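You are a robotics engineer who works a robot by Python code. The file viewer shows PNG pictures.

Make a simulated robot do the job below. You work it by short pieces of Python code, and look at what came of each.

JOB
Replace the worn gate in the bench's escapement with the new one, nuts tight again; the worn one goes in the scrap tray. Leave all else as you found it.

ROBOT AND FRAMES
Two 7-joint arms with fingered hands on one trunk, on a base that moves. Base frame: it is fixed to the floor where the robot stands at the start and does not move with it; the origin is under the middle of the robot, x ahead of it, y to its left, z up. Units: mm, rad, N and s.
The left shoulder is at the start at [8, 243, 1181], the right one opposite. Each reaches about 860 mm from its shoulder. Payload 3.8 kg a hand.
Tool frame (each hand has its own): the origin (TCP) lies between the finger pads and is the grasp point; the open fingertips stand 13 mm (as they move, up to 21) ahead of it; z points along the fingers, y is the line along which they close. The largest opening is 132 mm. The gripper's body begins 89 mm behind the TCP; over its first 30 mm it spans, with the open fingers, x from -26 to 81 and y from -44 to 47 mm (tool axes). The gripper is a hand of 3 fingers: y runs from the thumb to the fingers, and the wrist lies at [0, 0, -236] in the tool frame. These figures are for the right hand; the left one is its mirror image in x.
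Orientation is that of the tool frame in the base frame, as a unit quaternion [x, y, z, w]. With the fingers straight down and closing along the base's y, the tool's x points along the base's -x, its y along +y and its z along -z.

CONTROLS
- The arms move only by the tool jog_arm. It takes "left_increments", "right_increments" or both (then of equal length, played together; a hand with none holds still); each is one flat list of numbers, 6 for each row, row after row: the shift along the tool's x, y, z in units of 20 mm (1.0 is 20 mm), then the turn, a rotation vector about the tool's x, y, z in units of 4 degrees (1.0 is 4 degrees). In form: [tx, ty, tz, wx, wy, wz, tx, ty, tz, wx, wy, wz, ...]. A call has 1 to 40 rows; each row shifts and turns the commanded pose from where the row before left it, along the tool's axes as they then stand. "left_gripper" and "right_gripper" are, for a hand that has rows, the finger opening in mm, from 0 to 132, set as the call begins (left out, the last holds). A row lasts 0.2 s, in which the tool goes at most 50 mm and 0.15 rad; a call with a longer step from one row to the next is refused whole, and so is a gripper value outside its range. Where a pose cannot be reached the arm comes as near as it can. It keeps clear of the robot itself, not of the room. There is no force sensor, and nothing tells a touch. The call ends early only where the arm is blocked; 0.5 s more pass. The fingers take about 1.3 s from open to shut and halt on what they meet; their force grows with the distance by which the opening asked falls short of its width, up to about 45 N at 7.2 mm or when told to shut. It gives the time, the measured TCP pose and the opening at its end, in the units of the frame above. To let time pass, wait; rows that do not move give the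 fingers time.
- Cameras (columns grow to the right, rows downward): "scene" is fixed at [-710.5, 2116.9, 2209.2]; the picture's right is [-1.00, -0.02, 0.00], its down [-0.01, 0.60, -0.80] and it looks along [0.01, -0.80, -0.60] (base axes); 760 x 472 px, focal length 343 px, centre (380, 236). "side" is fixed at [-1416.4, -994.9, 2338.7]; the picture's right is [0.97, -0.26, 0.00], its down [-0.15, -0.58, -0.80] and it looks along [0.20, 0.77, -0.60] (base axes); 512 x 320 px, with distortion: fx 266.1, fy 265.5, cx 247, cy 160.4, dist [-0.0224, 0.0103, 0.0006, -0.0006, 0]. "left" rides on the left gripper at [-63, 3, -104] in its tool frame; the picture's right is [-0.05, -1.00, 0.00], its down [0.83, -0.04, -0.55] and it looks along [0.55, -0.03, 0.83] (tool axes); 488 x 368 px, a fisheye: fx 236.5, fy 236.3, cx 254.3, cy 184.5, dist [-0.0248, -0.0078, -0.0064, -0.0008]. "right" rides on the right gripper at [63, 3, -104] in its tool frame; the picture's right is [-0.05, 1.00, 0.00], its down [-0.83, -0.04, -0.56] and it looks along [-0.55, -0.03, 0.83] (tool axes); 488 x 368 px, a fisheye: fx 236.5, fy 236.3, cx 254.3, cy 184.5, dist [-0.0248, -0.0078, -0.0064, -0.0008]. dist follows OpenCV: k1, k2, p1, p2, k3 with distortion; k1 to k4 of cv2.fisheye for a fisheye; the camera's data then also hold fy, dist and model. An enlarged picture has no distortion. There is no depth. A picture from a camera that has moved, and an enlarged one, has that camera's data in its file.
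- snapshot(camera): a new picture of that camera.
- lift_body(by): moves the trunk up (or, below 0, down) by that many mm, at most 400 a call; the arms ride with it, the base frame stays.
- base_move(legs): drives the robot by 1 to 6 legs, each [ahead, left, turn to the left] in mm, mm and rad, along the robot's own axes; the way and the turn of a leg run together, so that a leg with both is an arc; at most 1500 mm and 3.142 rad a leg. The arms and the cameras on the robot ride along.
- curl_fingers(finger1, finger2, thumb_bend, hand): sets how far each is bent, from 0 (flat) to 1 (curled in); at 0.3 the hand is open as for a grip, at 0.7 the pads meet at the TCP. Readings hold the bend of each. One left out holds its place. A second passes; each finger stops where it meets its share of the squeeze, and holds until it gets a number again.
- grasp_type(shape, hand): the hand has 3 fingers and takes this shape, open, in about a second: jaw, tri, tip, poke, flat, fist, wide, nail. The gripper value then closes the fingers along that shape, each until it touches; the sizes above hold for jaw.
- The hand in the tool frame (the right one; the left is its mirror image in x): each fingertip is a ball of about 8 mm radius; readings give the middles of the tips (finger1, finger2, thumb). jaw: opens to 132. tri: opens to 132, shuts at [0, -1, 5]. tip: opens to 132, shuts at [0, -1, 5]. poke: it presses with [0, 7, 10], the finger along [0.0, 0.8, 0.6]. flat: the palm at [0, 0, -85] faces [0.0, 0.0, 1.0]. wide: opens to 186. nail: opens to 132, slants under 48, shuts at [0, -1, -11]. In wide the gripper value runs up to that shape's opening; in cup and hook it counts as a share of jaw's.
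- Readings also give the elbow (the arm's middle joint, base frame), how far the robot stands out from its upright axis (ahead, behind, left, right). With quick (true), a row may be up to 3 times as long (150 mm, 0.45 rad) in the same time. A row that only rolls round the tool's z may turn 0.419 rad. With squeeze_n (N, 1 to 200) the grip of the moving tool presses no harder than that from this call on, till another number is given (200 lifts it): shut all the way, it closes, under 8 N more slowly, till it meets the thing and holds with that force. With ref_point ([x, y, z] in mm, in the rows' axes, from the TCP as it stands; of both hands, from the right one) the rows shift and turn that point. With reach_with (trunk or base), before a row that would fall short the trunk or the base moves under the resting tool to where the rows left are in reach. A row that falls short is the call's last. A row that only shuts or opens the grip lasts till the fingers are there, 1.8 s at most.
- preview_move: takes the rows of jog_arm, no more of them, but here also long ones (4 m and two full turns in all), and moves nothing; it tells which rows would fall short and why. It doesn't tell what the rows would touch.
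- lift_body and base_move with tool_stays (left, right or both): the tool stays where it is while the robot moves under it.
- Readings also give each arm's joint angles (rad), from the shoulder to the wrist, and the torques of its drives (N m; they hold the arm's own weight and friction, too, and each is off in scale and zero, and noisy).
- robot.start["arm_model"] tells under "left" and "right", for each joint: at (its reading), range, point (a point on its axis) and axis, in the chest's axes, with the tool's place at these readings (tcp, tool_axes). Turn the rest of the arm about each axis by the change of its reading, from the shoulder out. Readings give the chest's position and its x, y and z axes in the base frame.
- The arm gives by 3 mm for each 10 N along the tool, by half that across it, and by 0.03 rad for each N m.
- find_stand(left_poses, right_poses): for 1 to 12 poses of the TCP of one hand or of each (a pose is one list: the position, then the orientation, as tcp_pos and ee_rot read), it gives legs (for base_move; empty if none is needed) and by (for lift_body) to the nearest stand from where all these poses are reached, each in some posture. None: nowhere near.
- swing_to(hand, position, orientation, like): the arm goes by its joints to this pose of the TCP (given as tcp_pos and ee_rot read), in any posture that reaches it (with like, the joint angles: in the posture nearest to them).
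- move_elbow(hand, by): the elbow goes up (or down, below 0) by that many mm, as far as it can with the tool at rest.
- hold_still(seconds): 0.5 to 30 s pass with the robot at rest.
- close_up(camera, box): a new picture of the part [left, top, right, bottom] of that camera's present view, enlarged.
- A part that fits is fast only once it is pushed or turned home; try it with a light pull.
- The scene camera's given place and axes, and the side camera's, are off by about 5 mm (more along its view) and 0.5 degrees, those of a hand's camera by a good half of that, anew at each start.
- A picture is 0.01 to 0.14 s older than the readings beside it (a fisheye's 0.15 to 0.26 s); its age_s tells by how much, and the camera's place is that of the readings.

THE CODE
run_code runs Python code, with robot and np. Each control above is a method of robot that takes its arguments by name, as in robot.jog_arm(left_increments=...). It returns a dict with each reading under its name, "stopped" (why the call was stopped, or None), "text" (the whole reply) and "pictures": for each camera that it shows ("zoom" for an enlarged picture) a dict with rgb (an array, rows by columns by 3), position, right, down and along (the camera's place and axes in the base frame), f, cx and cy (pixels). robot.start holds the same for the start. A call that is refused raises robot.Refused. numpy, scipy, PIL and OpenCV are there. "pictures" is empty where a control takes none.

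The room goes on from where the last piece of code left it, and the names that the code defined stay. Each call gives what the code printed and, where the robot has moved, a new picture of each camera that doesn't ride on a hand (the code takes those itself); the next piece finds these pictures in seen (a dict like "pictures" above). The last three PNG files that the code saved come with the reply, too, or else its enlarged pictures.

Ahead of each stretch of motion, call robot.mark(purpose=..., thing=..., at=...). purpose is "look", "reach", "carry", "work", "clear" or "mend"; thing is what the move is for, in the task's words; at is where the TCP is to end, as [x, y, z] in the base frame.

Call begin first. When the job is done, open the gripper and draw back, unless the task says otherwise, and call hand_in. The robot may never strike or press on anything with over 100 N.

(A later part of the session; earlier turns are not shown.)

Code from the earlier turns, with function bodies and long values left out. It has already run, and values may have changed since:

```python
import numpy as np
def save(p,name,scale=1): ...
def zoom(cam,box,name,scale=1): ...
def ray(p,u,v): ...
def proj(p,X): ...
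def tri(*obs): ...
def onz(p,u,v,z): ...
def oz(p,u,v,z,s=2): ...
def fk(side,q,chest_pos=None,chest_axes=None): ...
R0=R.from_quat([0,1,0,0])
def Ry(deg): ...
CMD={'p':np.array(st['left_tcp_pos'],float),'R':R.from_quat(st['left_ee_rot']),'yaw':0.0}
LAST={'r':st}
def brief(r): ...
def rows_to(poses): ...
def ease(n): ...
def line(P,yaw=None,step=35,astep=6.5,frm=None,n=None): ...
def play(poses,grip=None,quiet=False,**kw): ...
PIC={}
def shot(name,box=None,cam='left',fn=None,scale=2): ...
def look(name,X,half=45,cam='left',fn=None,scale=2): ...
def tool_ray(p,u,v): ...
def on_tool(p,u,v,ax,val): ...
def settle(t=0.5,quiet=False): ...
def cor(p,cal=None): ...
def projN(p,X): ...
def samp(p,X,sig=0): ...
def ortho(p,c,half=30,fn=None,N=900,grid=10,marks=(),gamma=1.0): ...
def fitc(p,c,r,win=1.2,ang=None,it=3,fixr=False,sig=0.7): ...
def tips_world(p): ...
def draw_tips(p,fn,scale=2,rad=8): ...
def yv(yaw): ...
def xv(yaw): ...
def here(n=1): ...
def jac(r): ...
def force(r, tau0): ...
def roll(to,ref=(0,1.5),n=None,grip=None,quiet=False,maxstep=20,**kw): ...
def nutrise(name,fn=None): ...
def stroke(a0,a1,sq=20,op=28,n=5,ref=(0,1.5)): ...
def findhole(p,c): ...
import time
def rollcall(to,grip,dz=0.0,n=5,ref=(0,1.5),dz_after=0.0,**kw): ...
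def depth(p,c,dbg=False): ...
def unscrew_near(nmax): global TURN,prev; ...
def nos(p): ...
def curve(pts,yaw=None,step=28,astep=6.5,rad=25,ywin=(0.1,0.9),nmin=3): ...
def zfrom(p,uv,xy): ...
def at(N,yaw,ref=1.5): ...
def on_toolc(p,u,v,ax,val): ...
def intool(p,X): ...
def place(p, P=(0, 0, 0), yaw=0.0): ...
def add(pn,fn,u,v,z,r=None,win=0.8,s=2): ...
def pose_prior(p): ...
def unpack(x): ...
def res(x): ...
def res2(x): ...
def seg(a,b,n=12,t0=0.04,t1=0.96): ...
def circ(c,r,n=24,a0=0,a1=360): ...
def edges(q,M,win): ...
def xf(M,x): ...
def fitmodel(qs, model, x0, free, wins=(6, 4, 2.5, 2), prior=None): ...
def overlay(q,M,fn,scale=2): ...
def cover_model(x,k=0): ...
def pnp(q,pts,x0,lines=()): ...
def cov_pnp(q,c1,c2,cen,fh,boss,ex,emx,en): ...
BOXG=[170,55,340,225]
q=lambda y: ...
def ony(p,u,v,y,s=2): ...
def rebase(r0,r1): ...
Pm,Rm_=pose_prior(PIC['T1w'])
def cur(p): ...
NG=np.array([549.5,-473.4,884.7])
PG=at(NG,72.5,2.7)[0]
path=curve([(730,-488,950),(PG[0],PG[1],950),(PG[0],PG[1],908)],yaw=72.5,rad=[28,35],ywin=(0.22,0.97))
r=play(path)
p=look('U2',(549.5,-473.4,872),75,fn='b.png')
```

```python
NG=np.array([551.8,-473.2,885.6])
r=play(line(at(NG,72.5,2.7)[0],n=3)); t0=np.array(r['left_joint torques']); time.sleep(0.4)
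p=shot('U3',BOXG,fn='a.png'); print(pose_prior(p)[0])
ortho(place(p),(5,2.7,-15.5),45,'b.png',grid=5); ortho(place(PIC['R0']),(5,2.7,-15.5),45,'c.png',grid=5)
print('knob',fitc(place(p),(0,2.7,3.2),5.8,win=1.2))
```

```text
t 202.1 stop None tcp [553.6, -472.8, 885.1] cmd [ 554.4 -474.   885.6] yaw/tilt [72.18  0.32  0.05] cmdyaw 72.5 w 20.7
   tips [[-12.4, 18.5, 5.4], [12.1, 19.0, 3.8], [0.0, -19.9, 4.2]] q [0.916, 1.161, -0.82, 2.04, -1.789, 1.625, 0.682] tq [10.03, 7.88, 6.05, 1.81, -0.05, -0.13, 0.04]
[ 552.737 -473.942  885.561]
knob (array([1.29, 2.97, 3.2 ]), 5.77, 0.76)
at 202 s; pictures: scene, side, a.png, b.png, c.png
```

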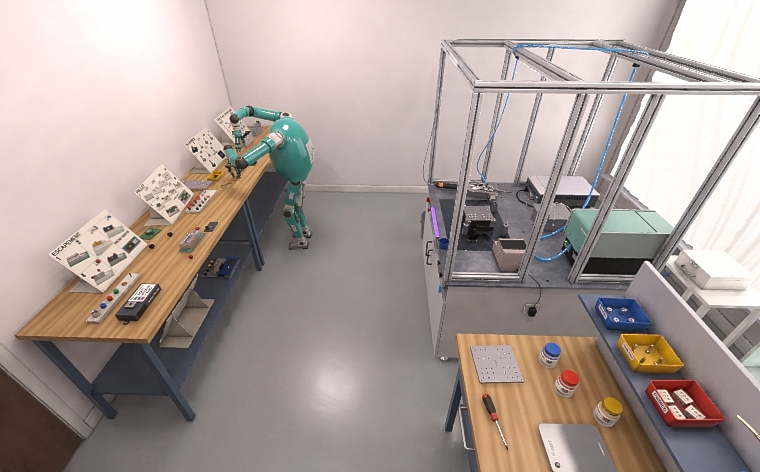

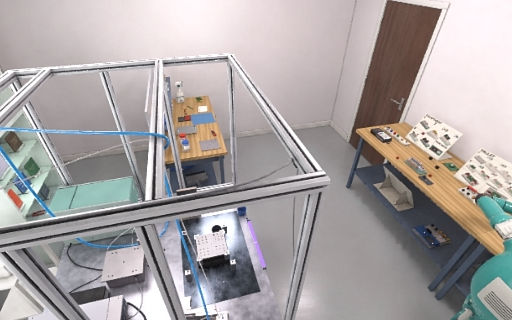

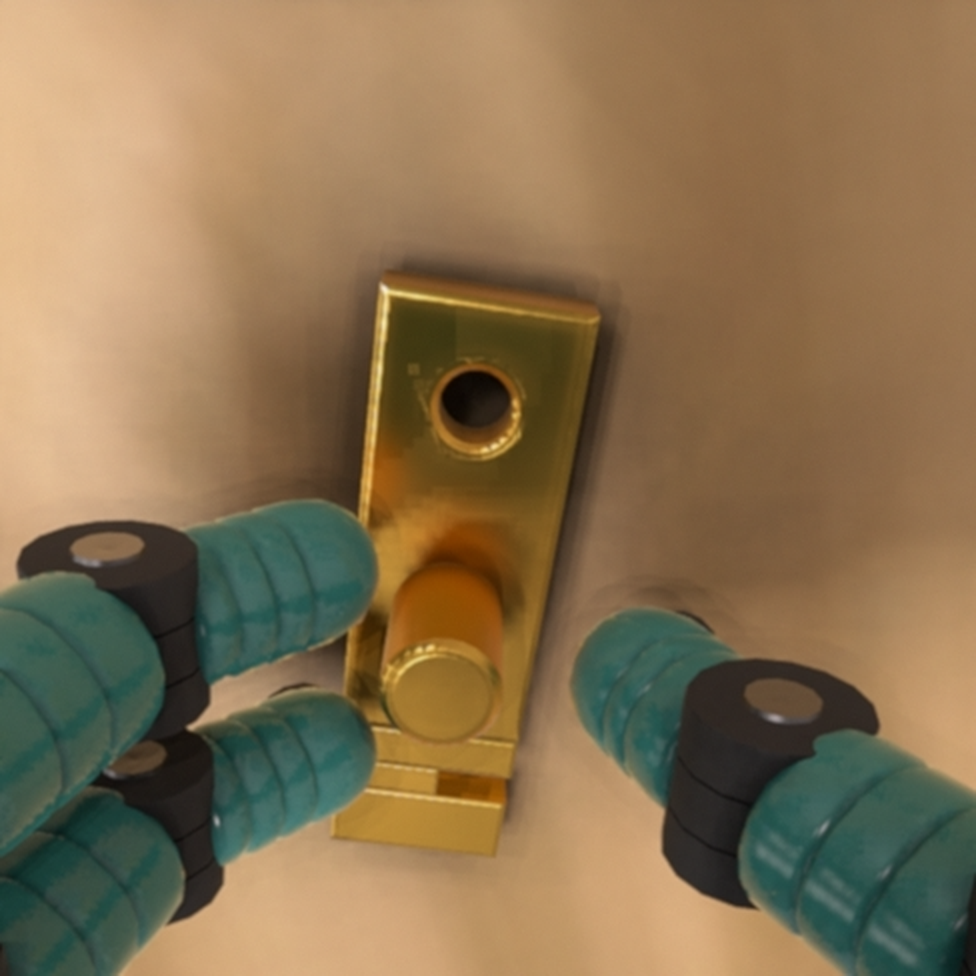

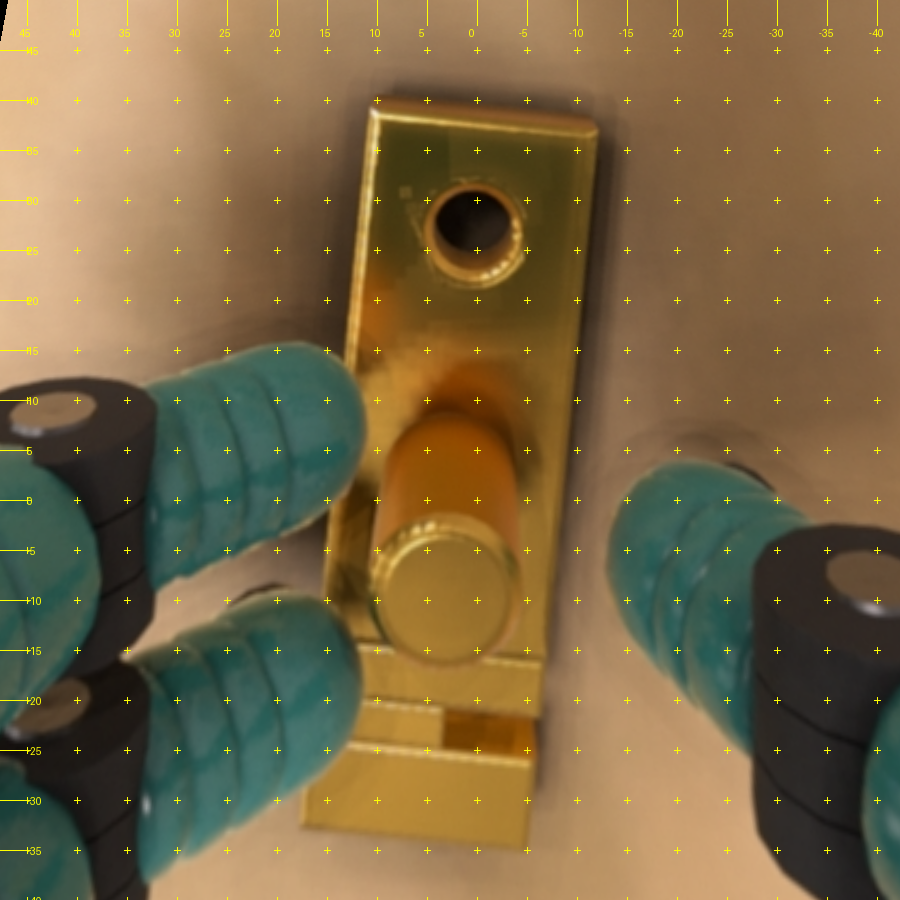

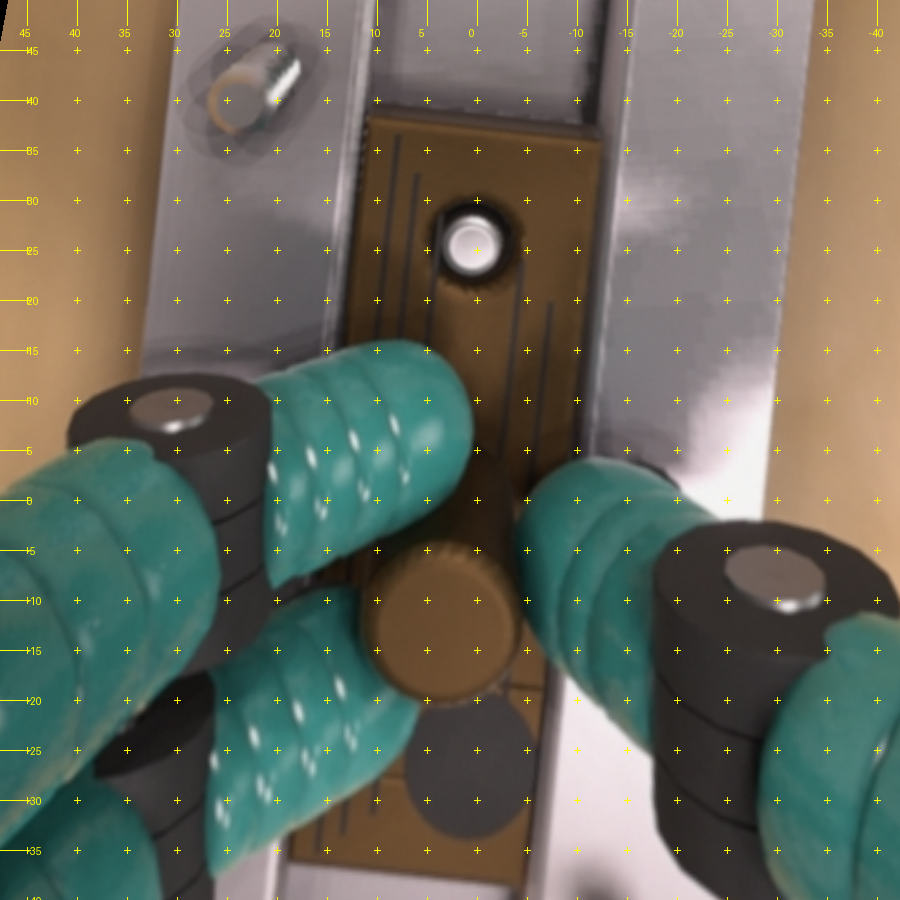

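```python
r=settle(); print(r['chest position'],r['robot x, y, heading'])
p=shot('U4',BOXG); print(pose_prior(p)[0],p['age_s'])
ortho(place(p),(5,2.7,-15.5),45,'b.png',grid=5)
print('knob',fitc(place(p),(0,2.7,3.2),5.8,win=1.2))
look('S15',(552,-473,880),14,cam='scene',fn='a.png');
```

```text
t 202.6 stop None tcp [553.5, -472.8, 885.3] cmd [ 554.4 -474.   885.6] yaw/tilt [72.34  0.32  0.05] cmdyaw 72.5 w 20.7
   tips [[-12.4, 18.5, 5.4], [12.1, 19.0, 3.8], [0.0, -19.9, 4.2]] q [0.916, 1.161, -0.82, 2.04, -1.789, 1.625, 0.682] tq [10.02, 8.41, 6.09, 1.69, 0.04, -0.04, 0.02]
[150.3, -739.3, 1182.8] [166.0, -738.6, 0.012]
[ 552.617 -473.956  885.763] 0.183
knob (array([-0.33,  3.4 ,  3.2 ]), 6.79, 0.58)
at 203 s; pictures: scene, side, b.png, a.png
```

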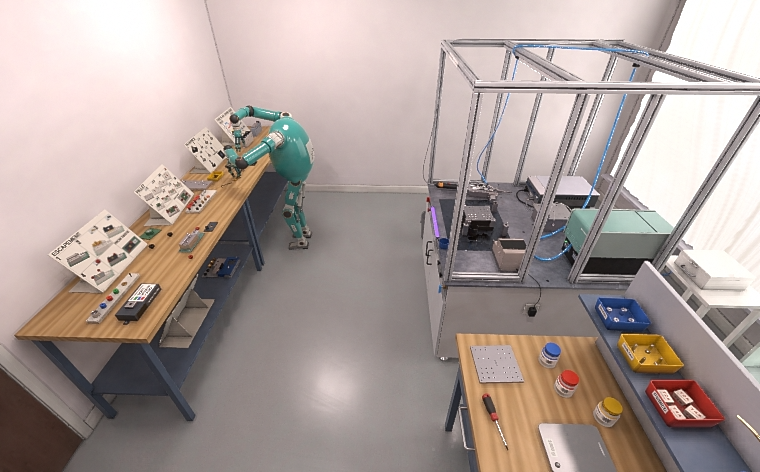

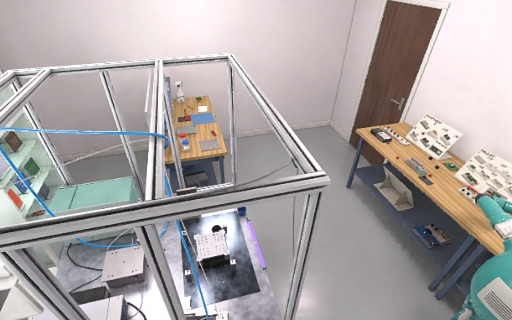

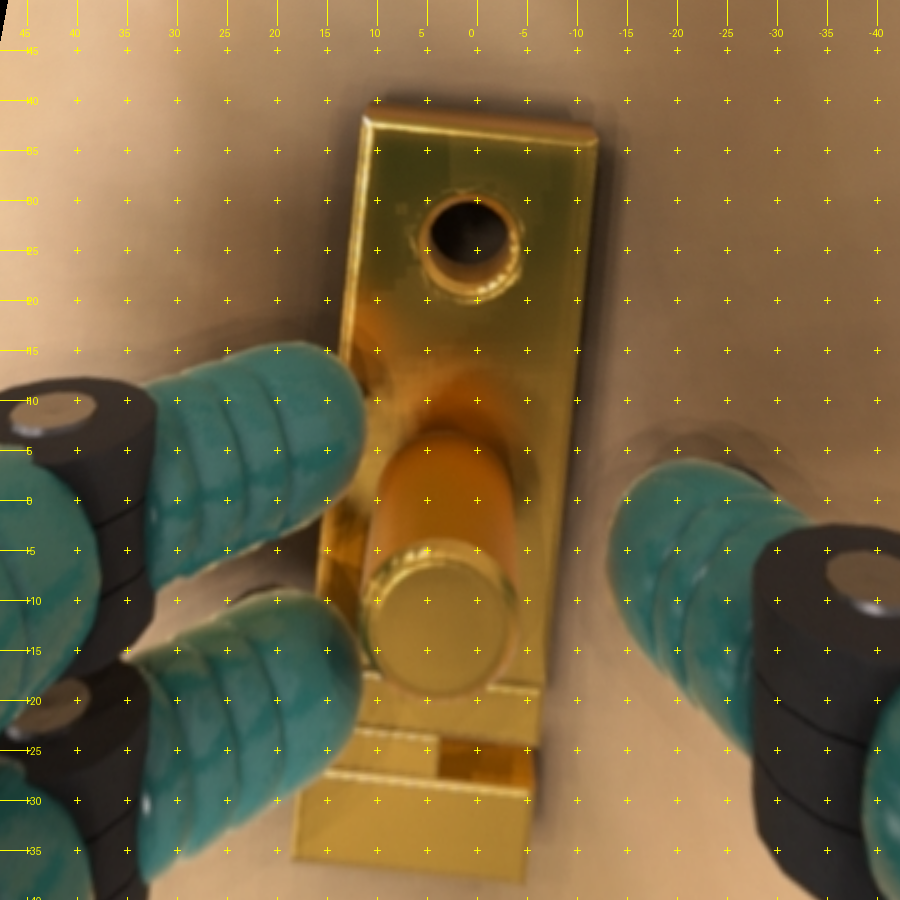

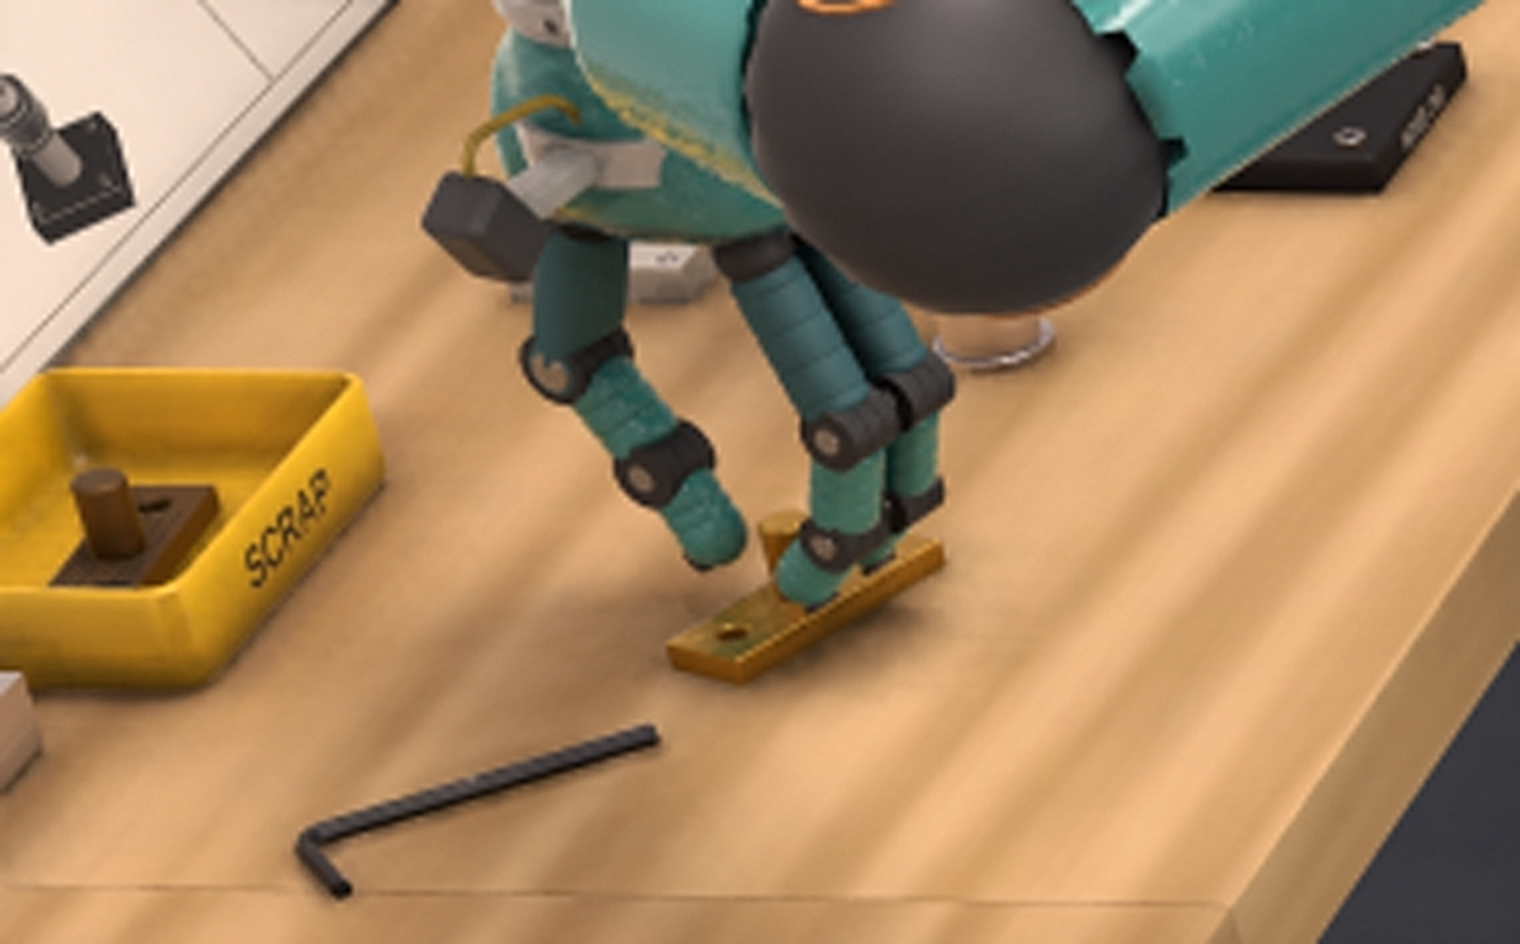

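```python
robot.mark(purpose='carry',thing='new gate to the escapement',at=[524,428,926])
t0=np.array(LAST['r']['left_joint torques'])
r=play(here(),grip=3,squeeze_n=15); r=settle(); print('F',force(r,t0),r['left_bend'])
p=shot('V0',BOXG,fn='a.png'); ortho(place(p),(5,2.7,-15.5),45,'b.png',grid=5);
```

```text
t 203.9 stop None tcp [553.5, -472.7, 885.3] cmd [ 554.4 -474.   885.6] yaw/tilt [72.34  0.23  0.12] cmdyaw 72.5 w 4.4
   tips [[-11.7, 7.7, 4.5], [11.5, 11.8, 5.4], [0.4, -9.7, 4.5]] q [0.916, 1.162, -0.82, 2.04, -1.789, 1.625, 0.682] tq [9.97, 7.42, 6.02, 1.48, 0.01, -0.1, 0.0]
t 204.4 stop None tcp [553.5, -472.7, 885.3] cmd [ 554.4 -474.   885.6] yaw/tilt [72.34  0.32  0.05] cmdyaw 72.5 w 3.9
   tips [[-12.6, 6.3, 4.5], [11.5, 11.8, 5.4], [0.0, -9.3, 3.8]] q [0.916, 1.161, -0.82, 2.04, -1.789, 1.625, 0.682] tq [10.16, 7.53, 6.12, 1.63, 0.07, -0.02, 0.03]
F [-0.1 -0.1  0.1] [0.71, 0.68, 0.69]
at 204 s; pictures: scene, side, a.png, b.png
```

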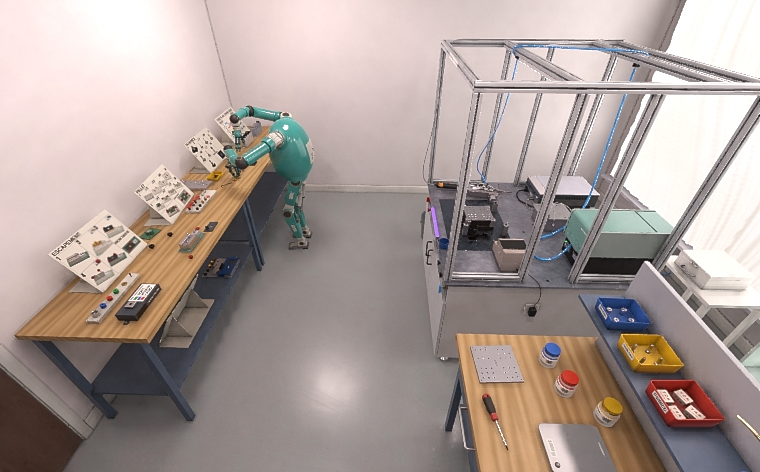

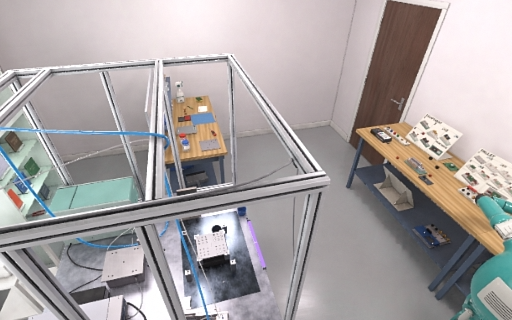

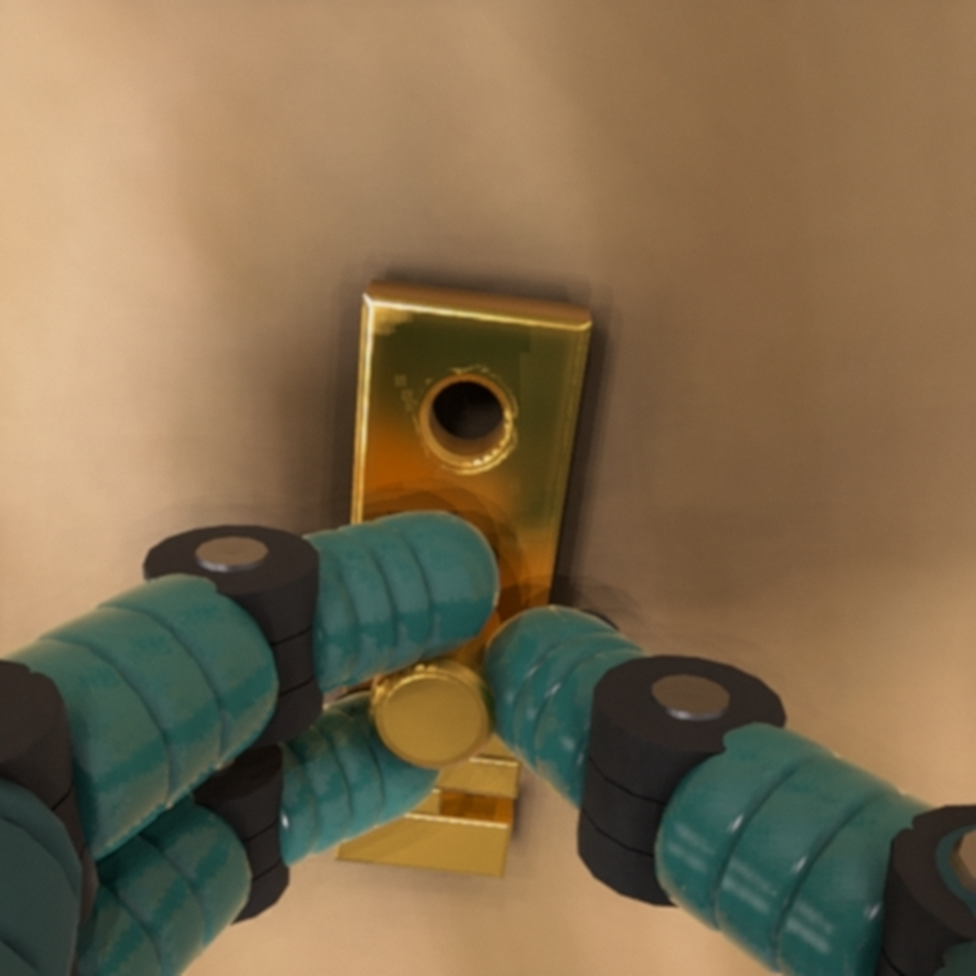

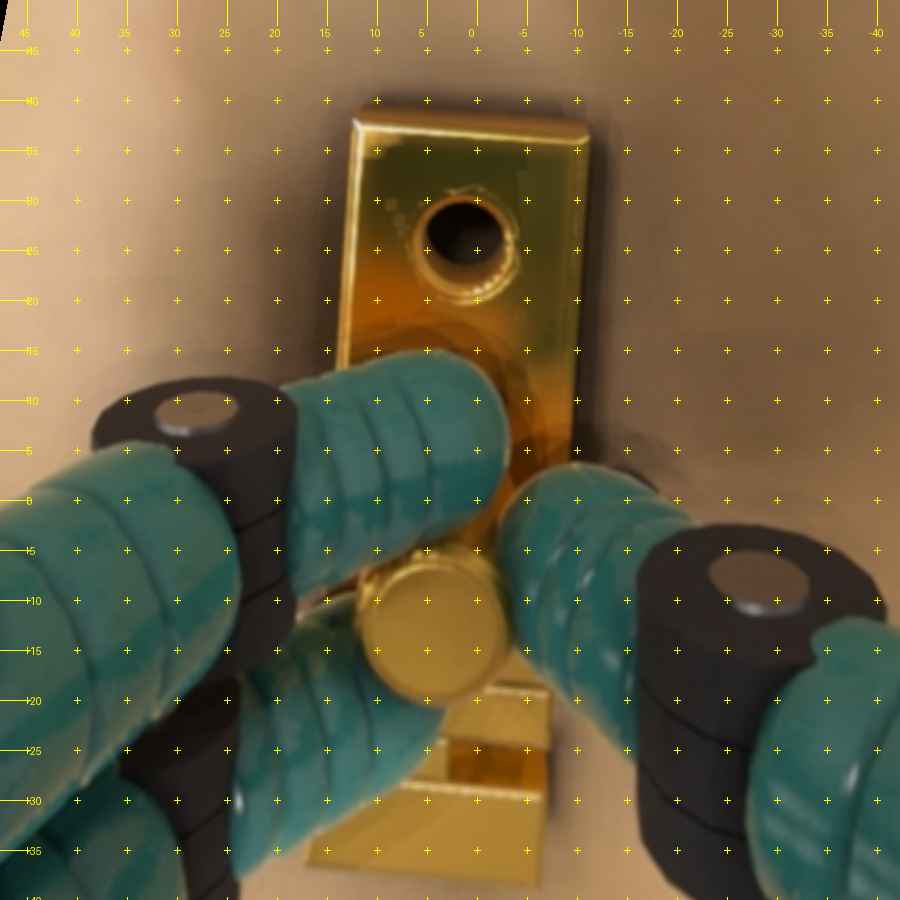

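```python
r=play(line(CMD['p']+[0,0,30],n=4)); r=settle(); print('F',force(r,t0),r['left_bend'])
p=shot('V1',BOXG,fn='a.png'); ortho(place(p),(5,2.7,-15.5),45,'b.png',grid=5); look('S16',(552,-473,905),14,cam='scene',fn='c.png');
```

```text
t 205.7 stop None tcp [553.3, -472.6, 915.2] cmd [ 554.4 -474.   915.6] yaw/tilt [72.34  0.32  0.05] cmdyaw 72.5 w 4.5
   tips [[-12.6, 6.3, 4.5], [11.5, 11.8, 5.4], [-0.3, -9.5, 2.3]] q [0.96, 1.183, -0.785, 2.059, -1.724, 1.672, 0.698] tq [10.98, 8.31, 6.49, 1.13, 0.03, -0.04, 0.01]
t 206.2 stop None tcp [553.4, -472.6, 915.2] cmd [ 554.4 -474.   915.6] yaw/tilt [72.34  0.32  0.05] cmdyaw 72.5 w 3.6
   tips [[-11.9, 6.6, 5.2], [11.5, 11.8, 5.4], [-0.3, -9.5, 2.3]] q [0.96, 1.183, -0.785, 2.059, -1.724, 1.67, 0.696] tq [10.6, 7.69, 6.48, 1.34, 0.0, -0.06, 0.01]
F [ 0.3 -0.   1. ] [0.71, 0.68, 0.69]
at 206 s; pictures: scene, side, a.png, b.png, c.png
```

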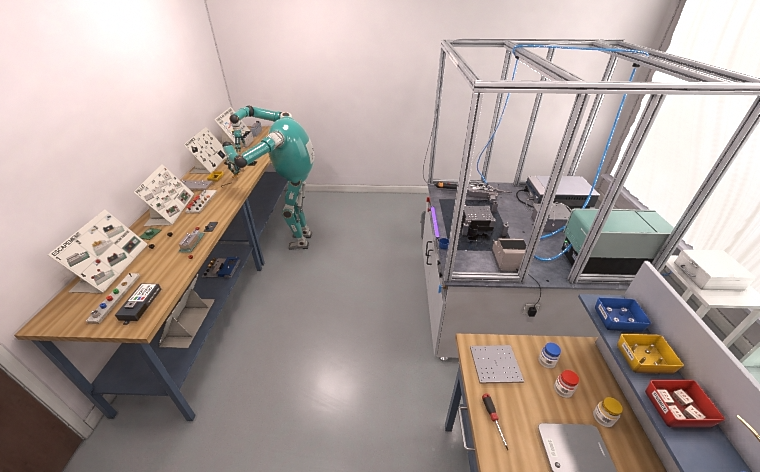

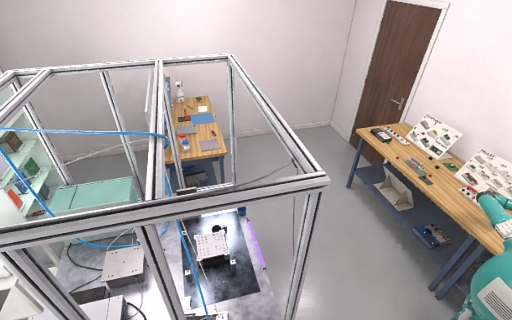

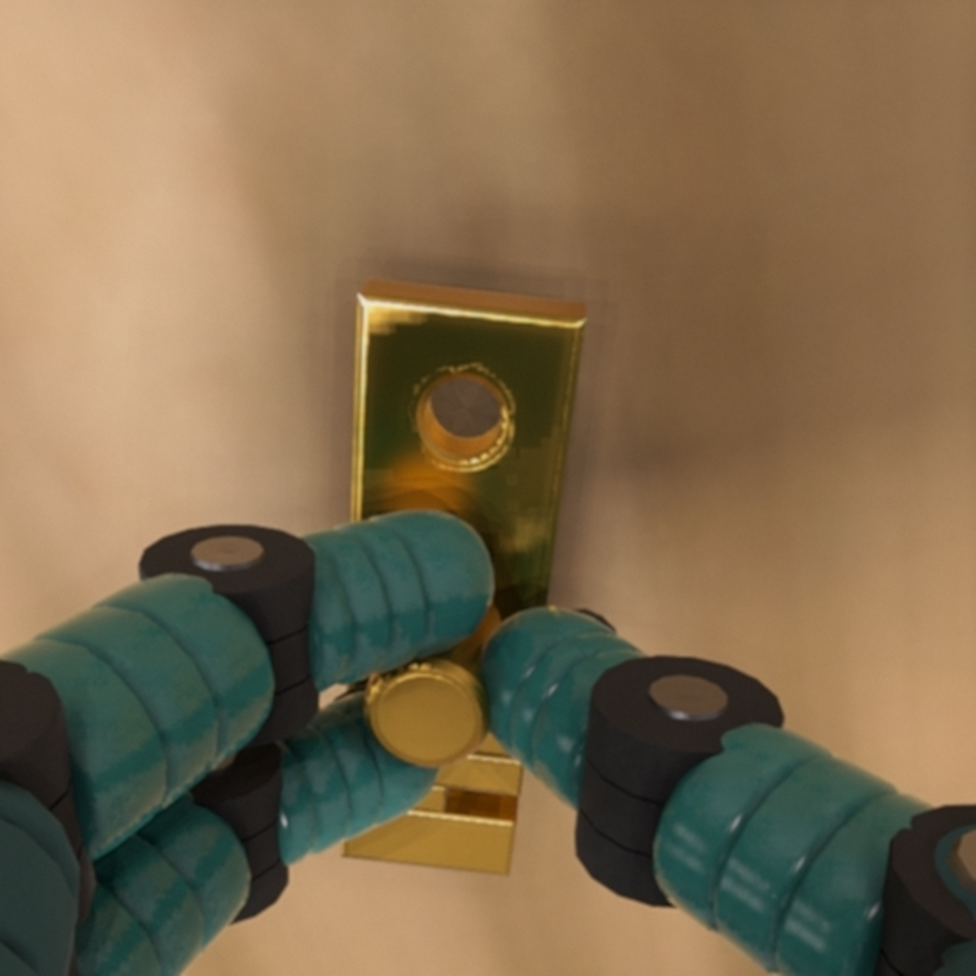

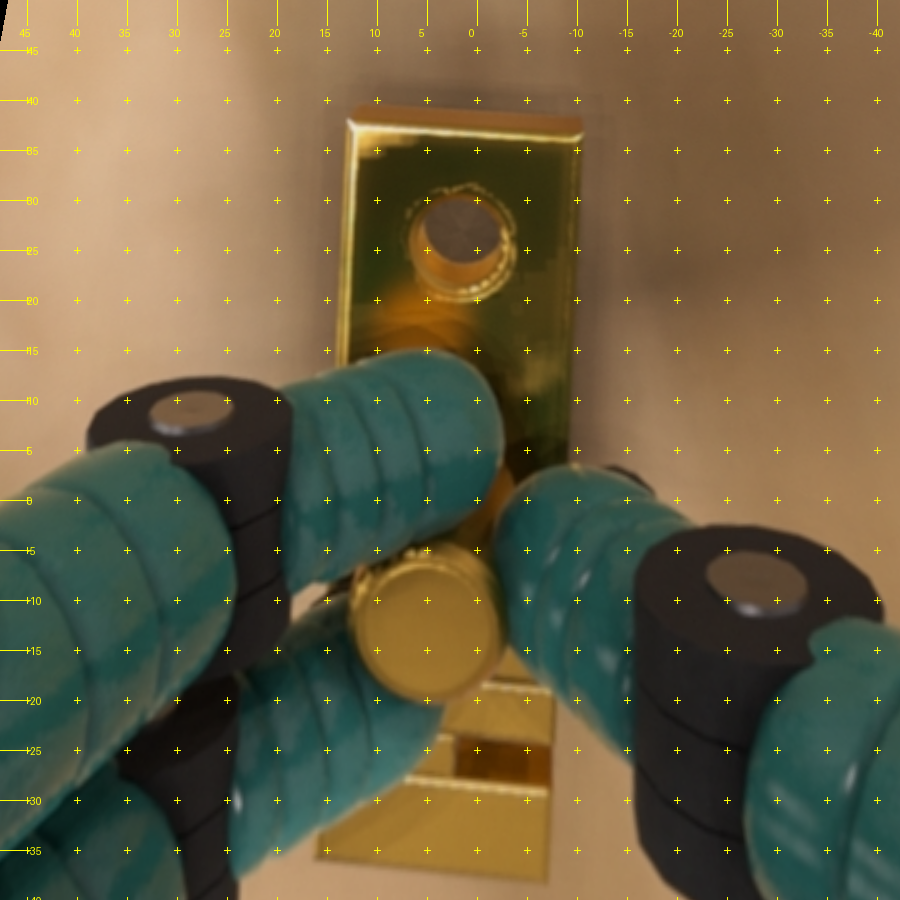

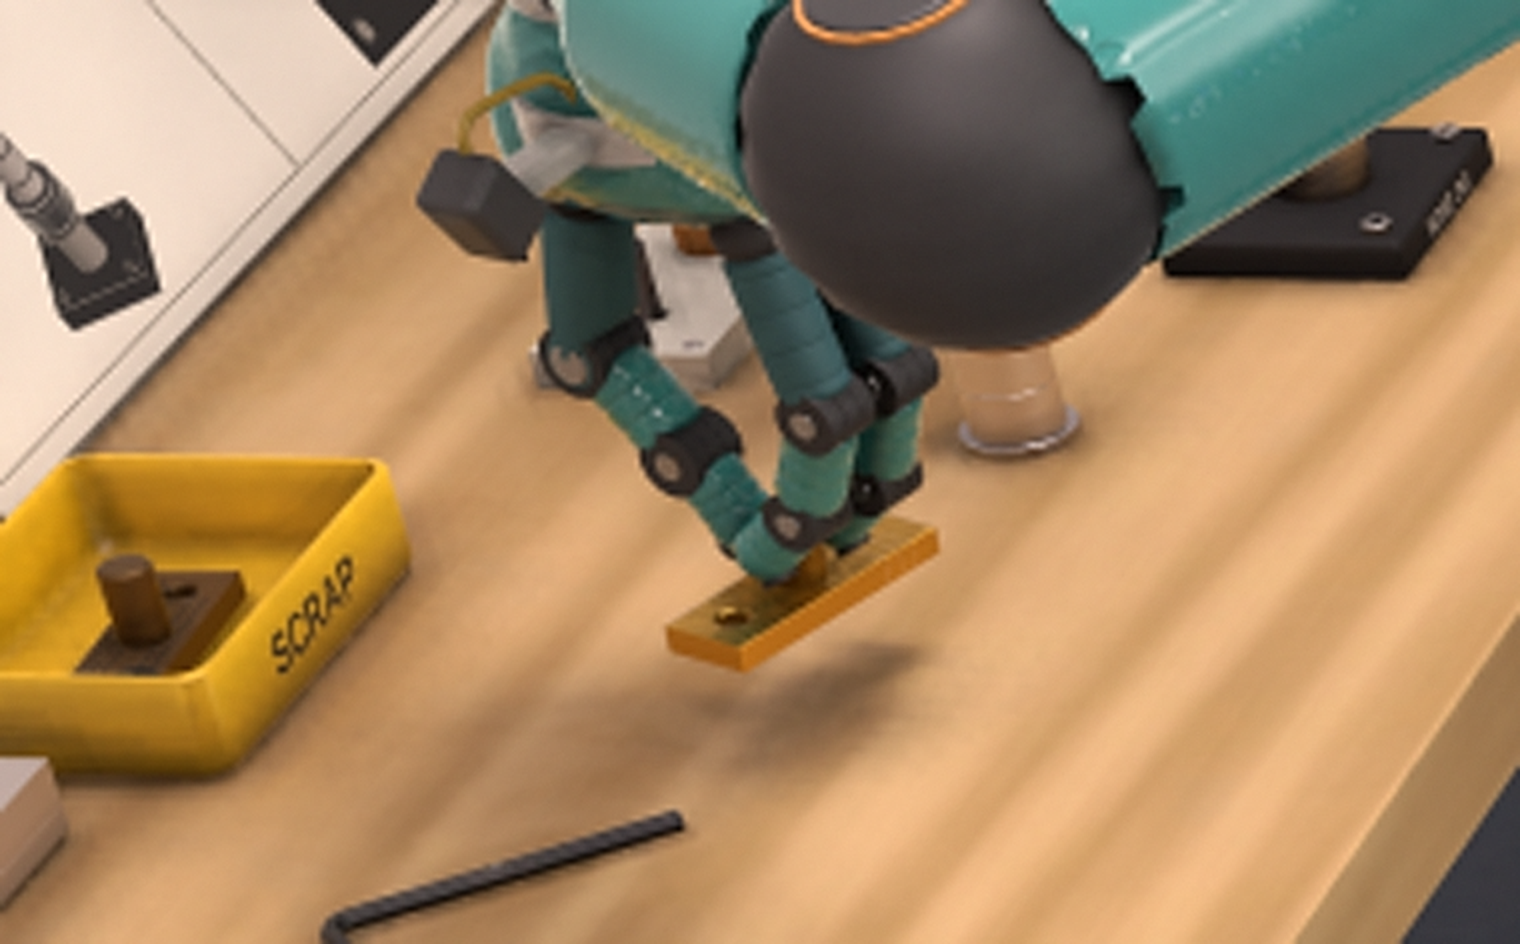

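```python
path=curve([(556,-470,965),(640,-307,990)],yaw=-87.4,rad=[40],ywin=(0.03,0.97),astep=7.2)
print(len(path),robot.preview_move(left_increments=rows_to(path))['text'])
r=play(path)
r1=robot.base_move(legs=[[-159,742,-0.011]]); rebase(r,r1); brief(r1); r1=settle(); print(r1['robot x, y, heading'],r1['chest position'],r1['right_tcp_pos'])
p=shot('W0w',fn='a.png'); Pm,Rm_=pose_prior(p); print(Pm,(Rm_*R0.inv()).as_euler('zyx',degrees=True))
p=shot('W0',BOXG); ortho(place(p),(5,2.7,-15.5),45,'b.png',grid=5); look('W0e',(527,425,910),70,fn='c.png');
```

```text
24 every row is in reach
left fingertips at the last pose, as now bent (base frame): [[645.0, -318.0, 984.0], [649.0, -294.0, 984.0], [629.0, -307.0, 986.0]]
t 211.5 stop None tcp [638.0, -307.1, 990.2] cmd [ 640. -307.  990.] yaw/tilt [-87.25   0.17   0.32] cmdyaw -87.4 w 3.6
   tips [[-11.8, 7.9, 4.7], [12.2, 12.4, 5.0], [0.6, -9.3, 4.6]] q [1.086, 1.339, -0.745, 1.51, -1.609, 1.723, -2.702] tq [11.97, 10.02, 6.85, 1.02, -0.06, -0.1, 0.04]
t 218.5 stop None tcp [475.8, 439.1, 988.6] cmd [479.7 436.8 990. ] yaw/tilt [-87.57   0.24   0.08] cmdyaw -88.0 w 3.8
   tips [[-11.8, 7.9, 4.7], [11.7, 11.2, 5.3], [0.6, -9.3, 4.6]] q [1.086, 1.34, -0.745, 1.511, -1.609, 1.723, -2.7] tq [11.74, 9.82, 6.66, 0.74, 0.01, -0.12, 0.01]
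t 219.0 stop None tcp [476.2, 438.7, 988.6] cmd [479.7 436.8 990. ] yaw/tilt [-87.57   0.24   0.08] cmdyaw -88.0 w 3.8
   tips [[-11.8, 7.9, 4.7], [11.7, 11.2, 5.3], [0.6, -9.3, 4.6]] q [1.086, 1.34, -0.745, 1.511, -1.609, 1.723, -2.7] tq [11.65, 9.88, 6.81, 0.77, 0.0, -0.1, 0.0]
[1.0, 10.4, 0.001] [-13.8, 10.3, 1183.7] [371.3, 68.0, 1063.5]
[477.185 439.073 989.473] [-87.533   0.224   0.12 ]
at 219 s; pictures: scene, side, a.png, b.png, c.png
```

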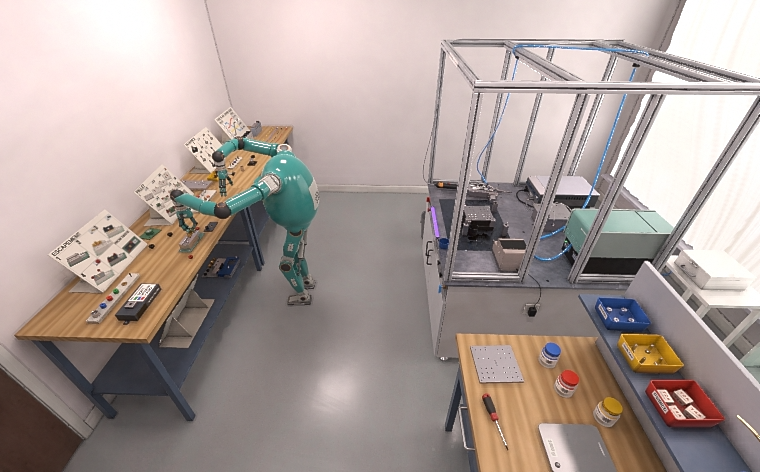

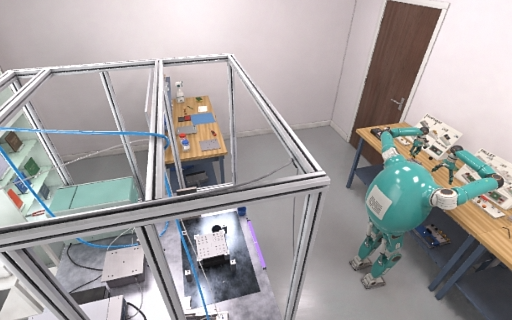

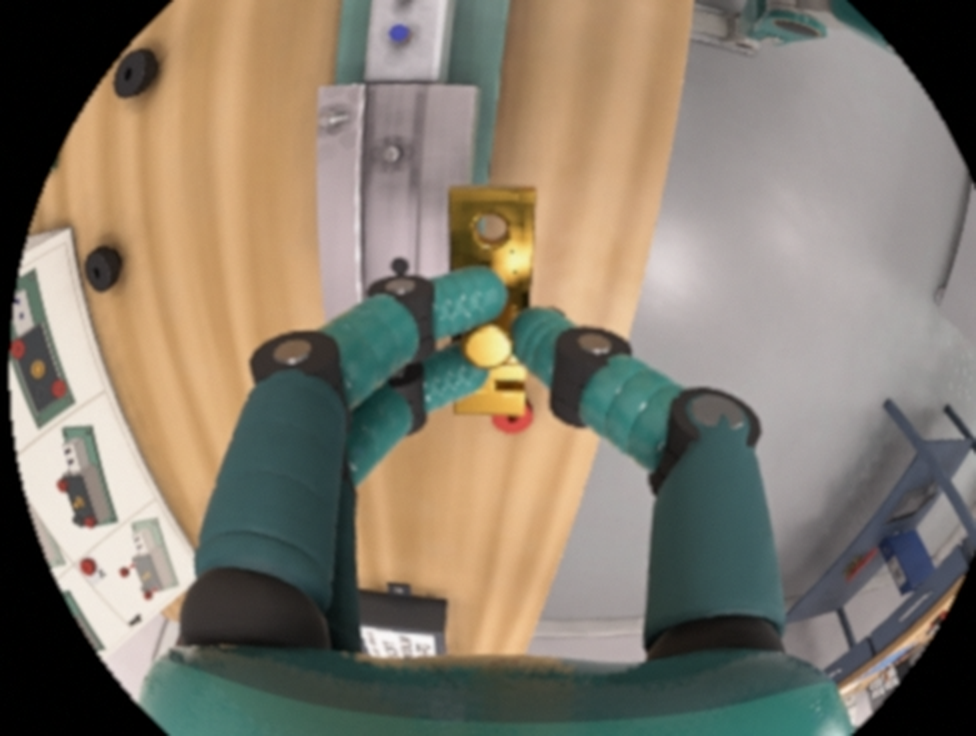

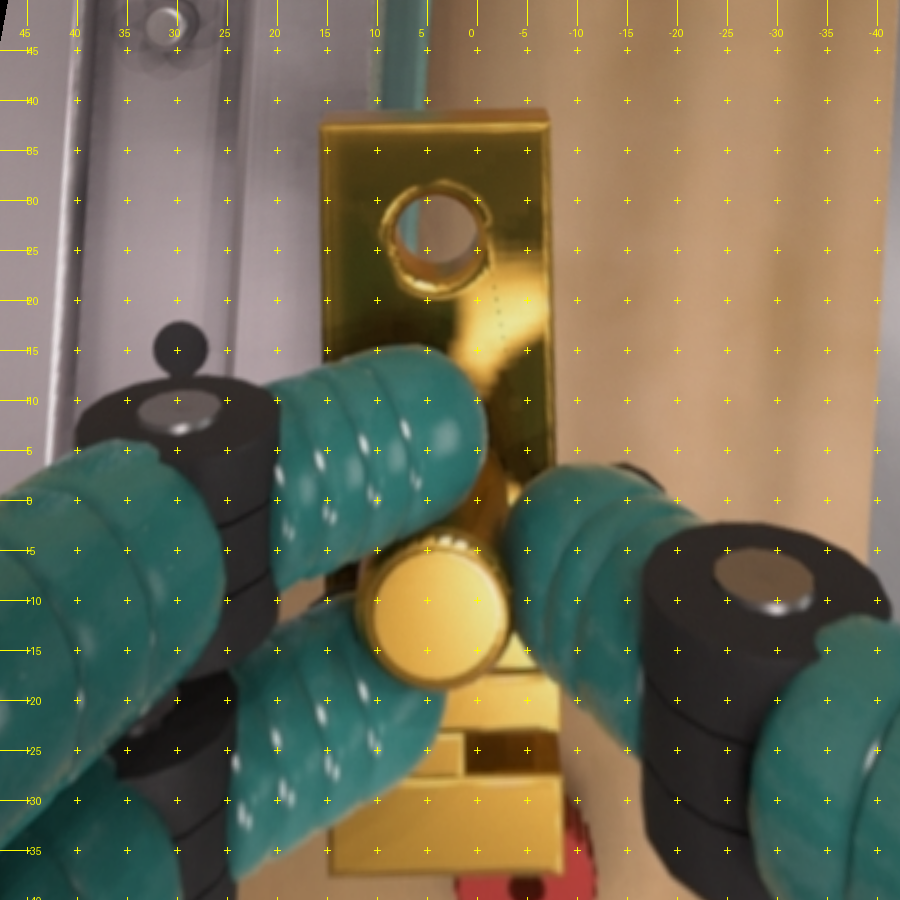

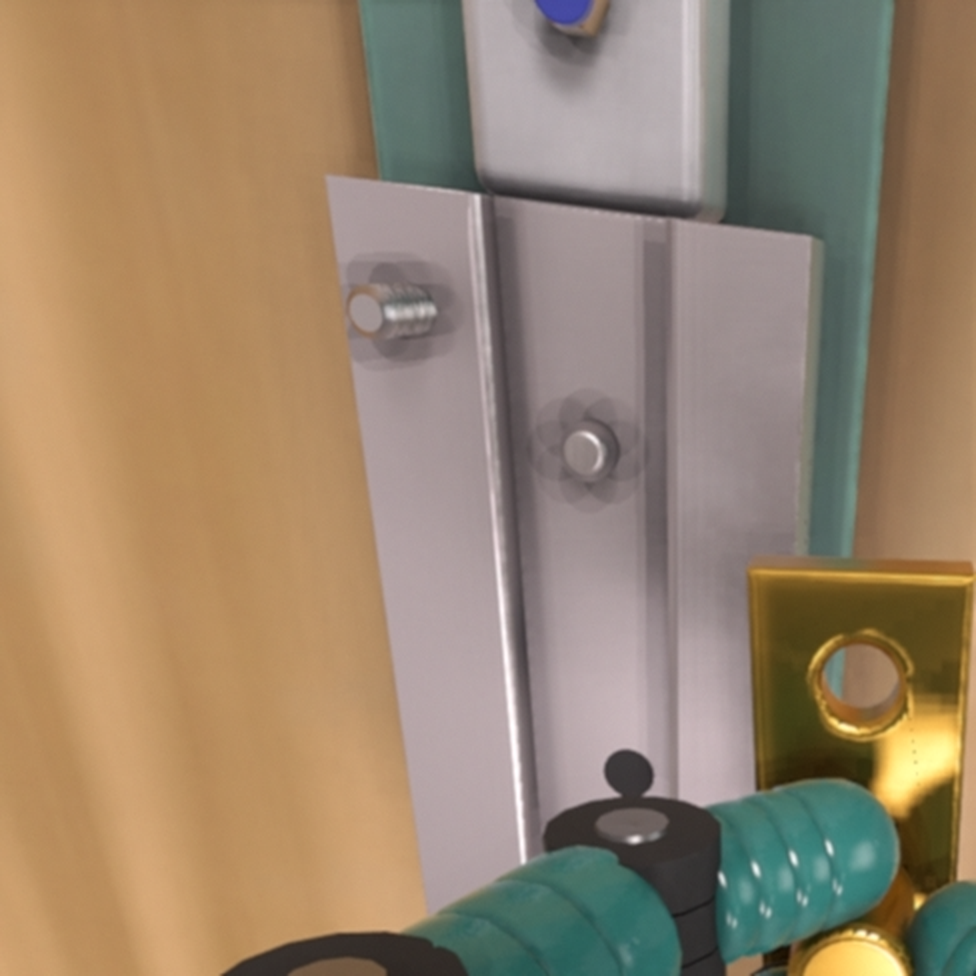

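```python
CMD['p']=np.array([477.4,439.0,990.0]); CMD['yaw']=-87.5; CMD['R']=Ry(-87.5)
qw=cor(place(PIC['W0e'],(477.0,439.0,989.3),-87.5)); qr=cor(place(PIC['R0'],(524.0,428.0,924.8),-85))
pw=dict(c1=(328,176),c2=(811,236),stud=(365,313),pin=(584,453),s1=(469,194),s2=(681,221))
pr_=dict(c1=(182,60),c2=(836,175),stud=(251,271),pin=(473,421),s1=(377,96),s2=(661,143))
Z=dict(c1=910,c2=910,stud=926,pin=907.5,s1=910,s2=910)
for k in pw: print(k,oz(qw,*pw[k],Z[k]),oz(qr,*pr_[k],Z[k]),tri((qw,pw[k][0]/2,pw[k][1]/2),(qr,pr_[k][0]/2,pr_[k][1]/2)))
print('edge dir W',oz(qw,328,176,910),oz(qw,428,900,910),' R',oz(qr,182,60,910),oz(qr,179,520,910),oz(qr,836,175,910),oz(qr,701,648,910),oz(qr,622,905,910))
ortho(qw,(527,415,910),45,'a.png',grid=5); ortho(qr,(527,415,910),45,'b.png',grid=5); save(PIC['W0'],'c.png',2)
```

```text
c1 [556.2 372.7 910. ] [557.7 372.9 910. ] (array([558.8, 373. , 903.8]), [0.4, 0.4])
c2 [493.2 373.4 910. ] [495.1 374.  910. ] (array([493.6, 373.9, 905.4]), [0.5, 0.5])
stud [547.7 386.6 926. ] [548.4 386.9 926. ] (array([548.5, 386.9, 924.5]), [0.3, 0.3])
pin [525.6 402.9 907.5] [526.8 403.2 907.5] (array([526.5, 403.6, 904.9]), [0.4, 0.4])
s1 [538.1 372.9 910. ] [539.7 373.4 910. ] (array([539.9, 373.3, 904.8]), [0.5, 0.5])
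s2 [510.5 373.3 910. ] [512.5 373.6 910. ] (array([511.5, 373.7, 904.1]), [0.4, 0.4])
edge dir W [556.2 372.7 910. ] [557.8 478.7 910. ]  R [557.7 372.9 910. ] [558.6 418.1 910. ] [495.1 374.  910. ] [495.7 426.4 910. ] [496.9 468.3 910. ]
at 219 s; pictures: a.png, b.png, c.png
```

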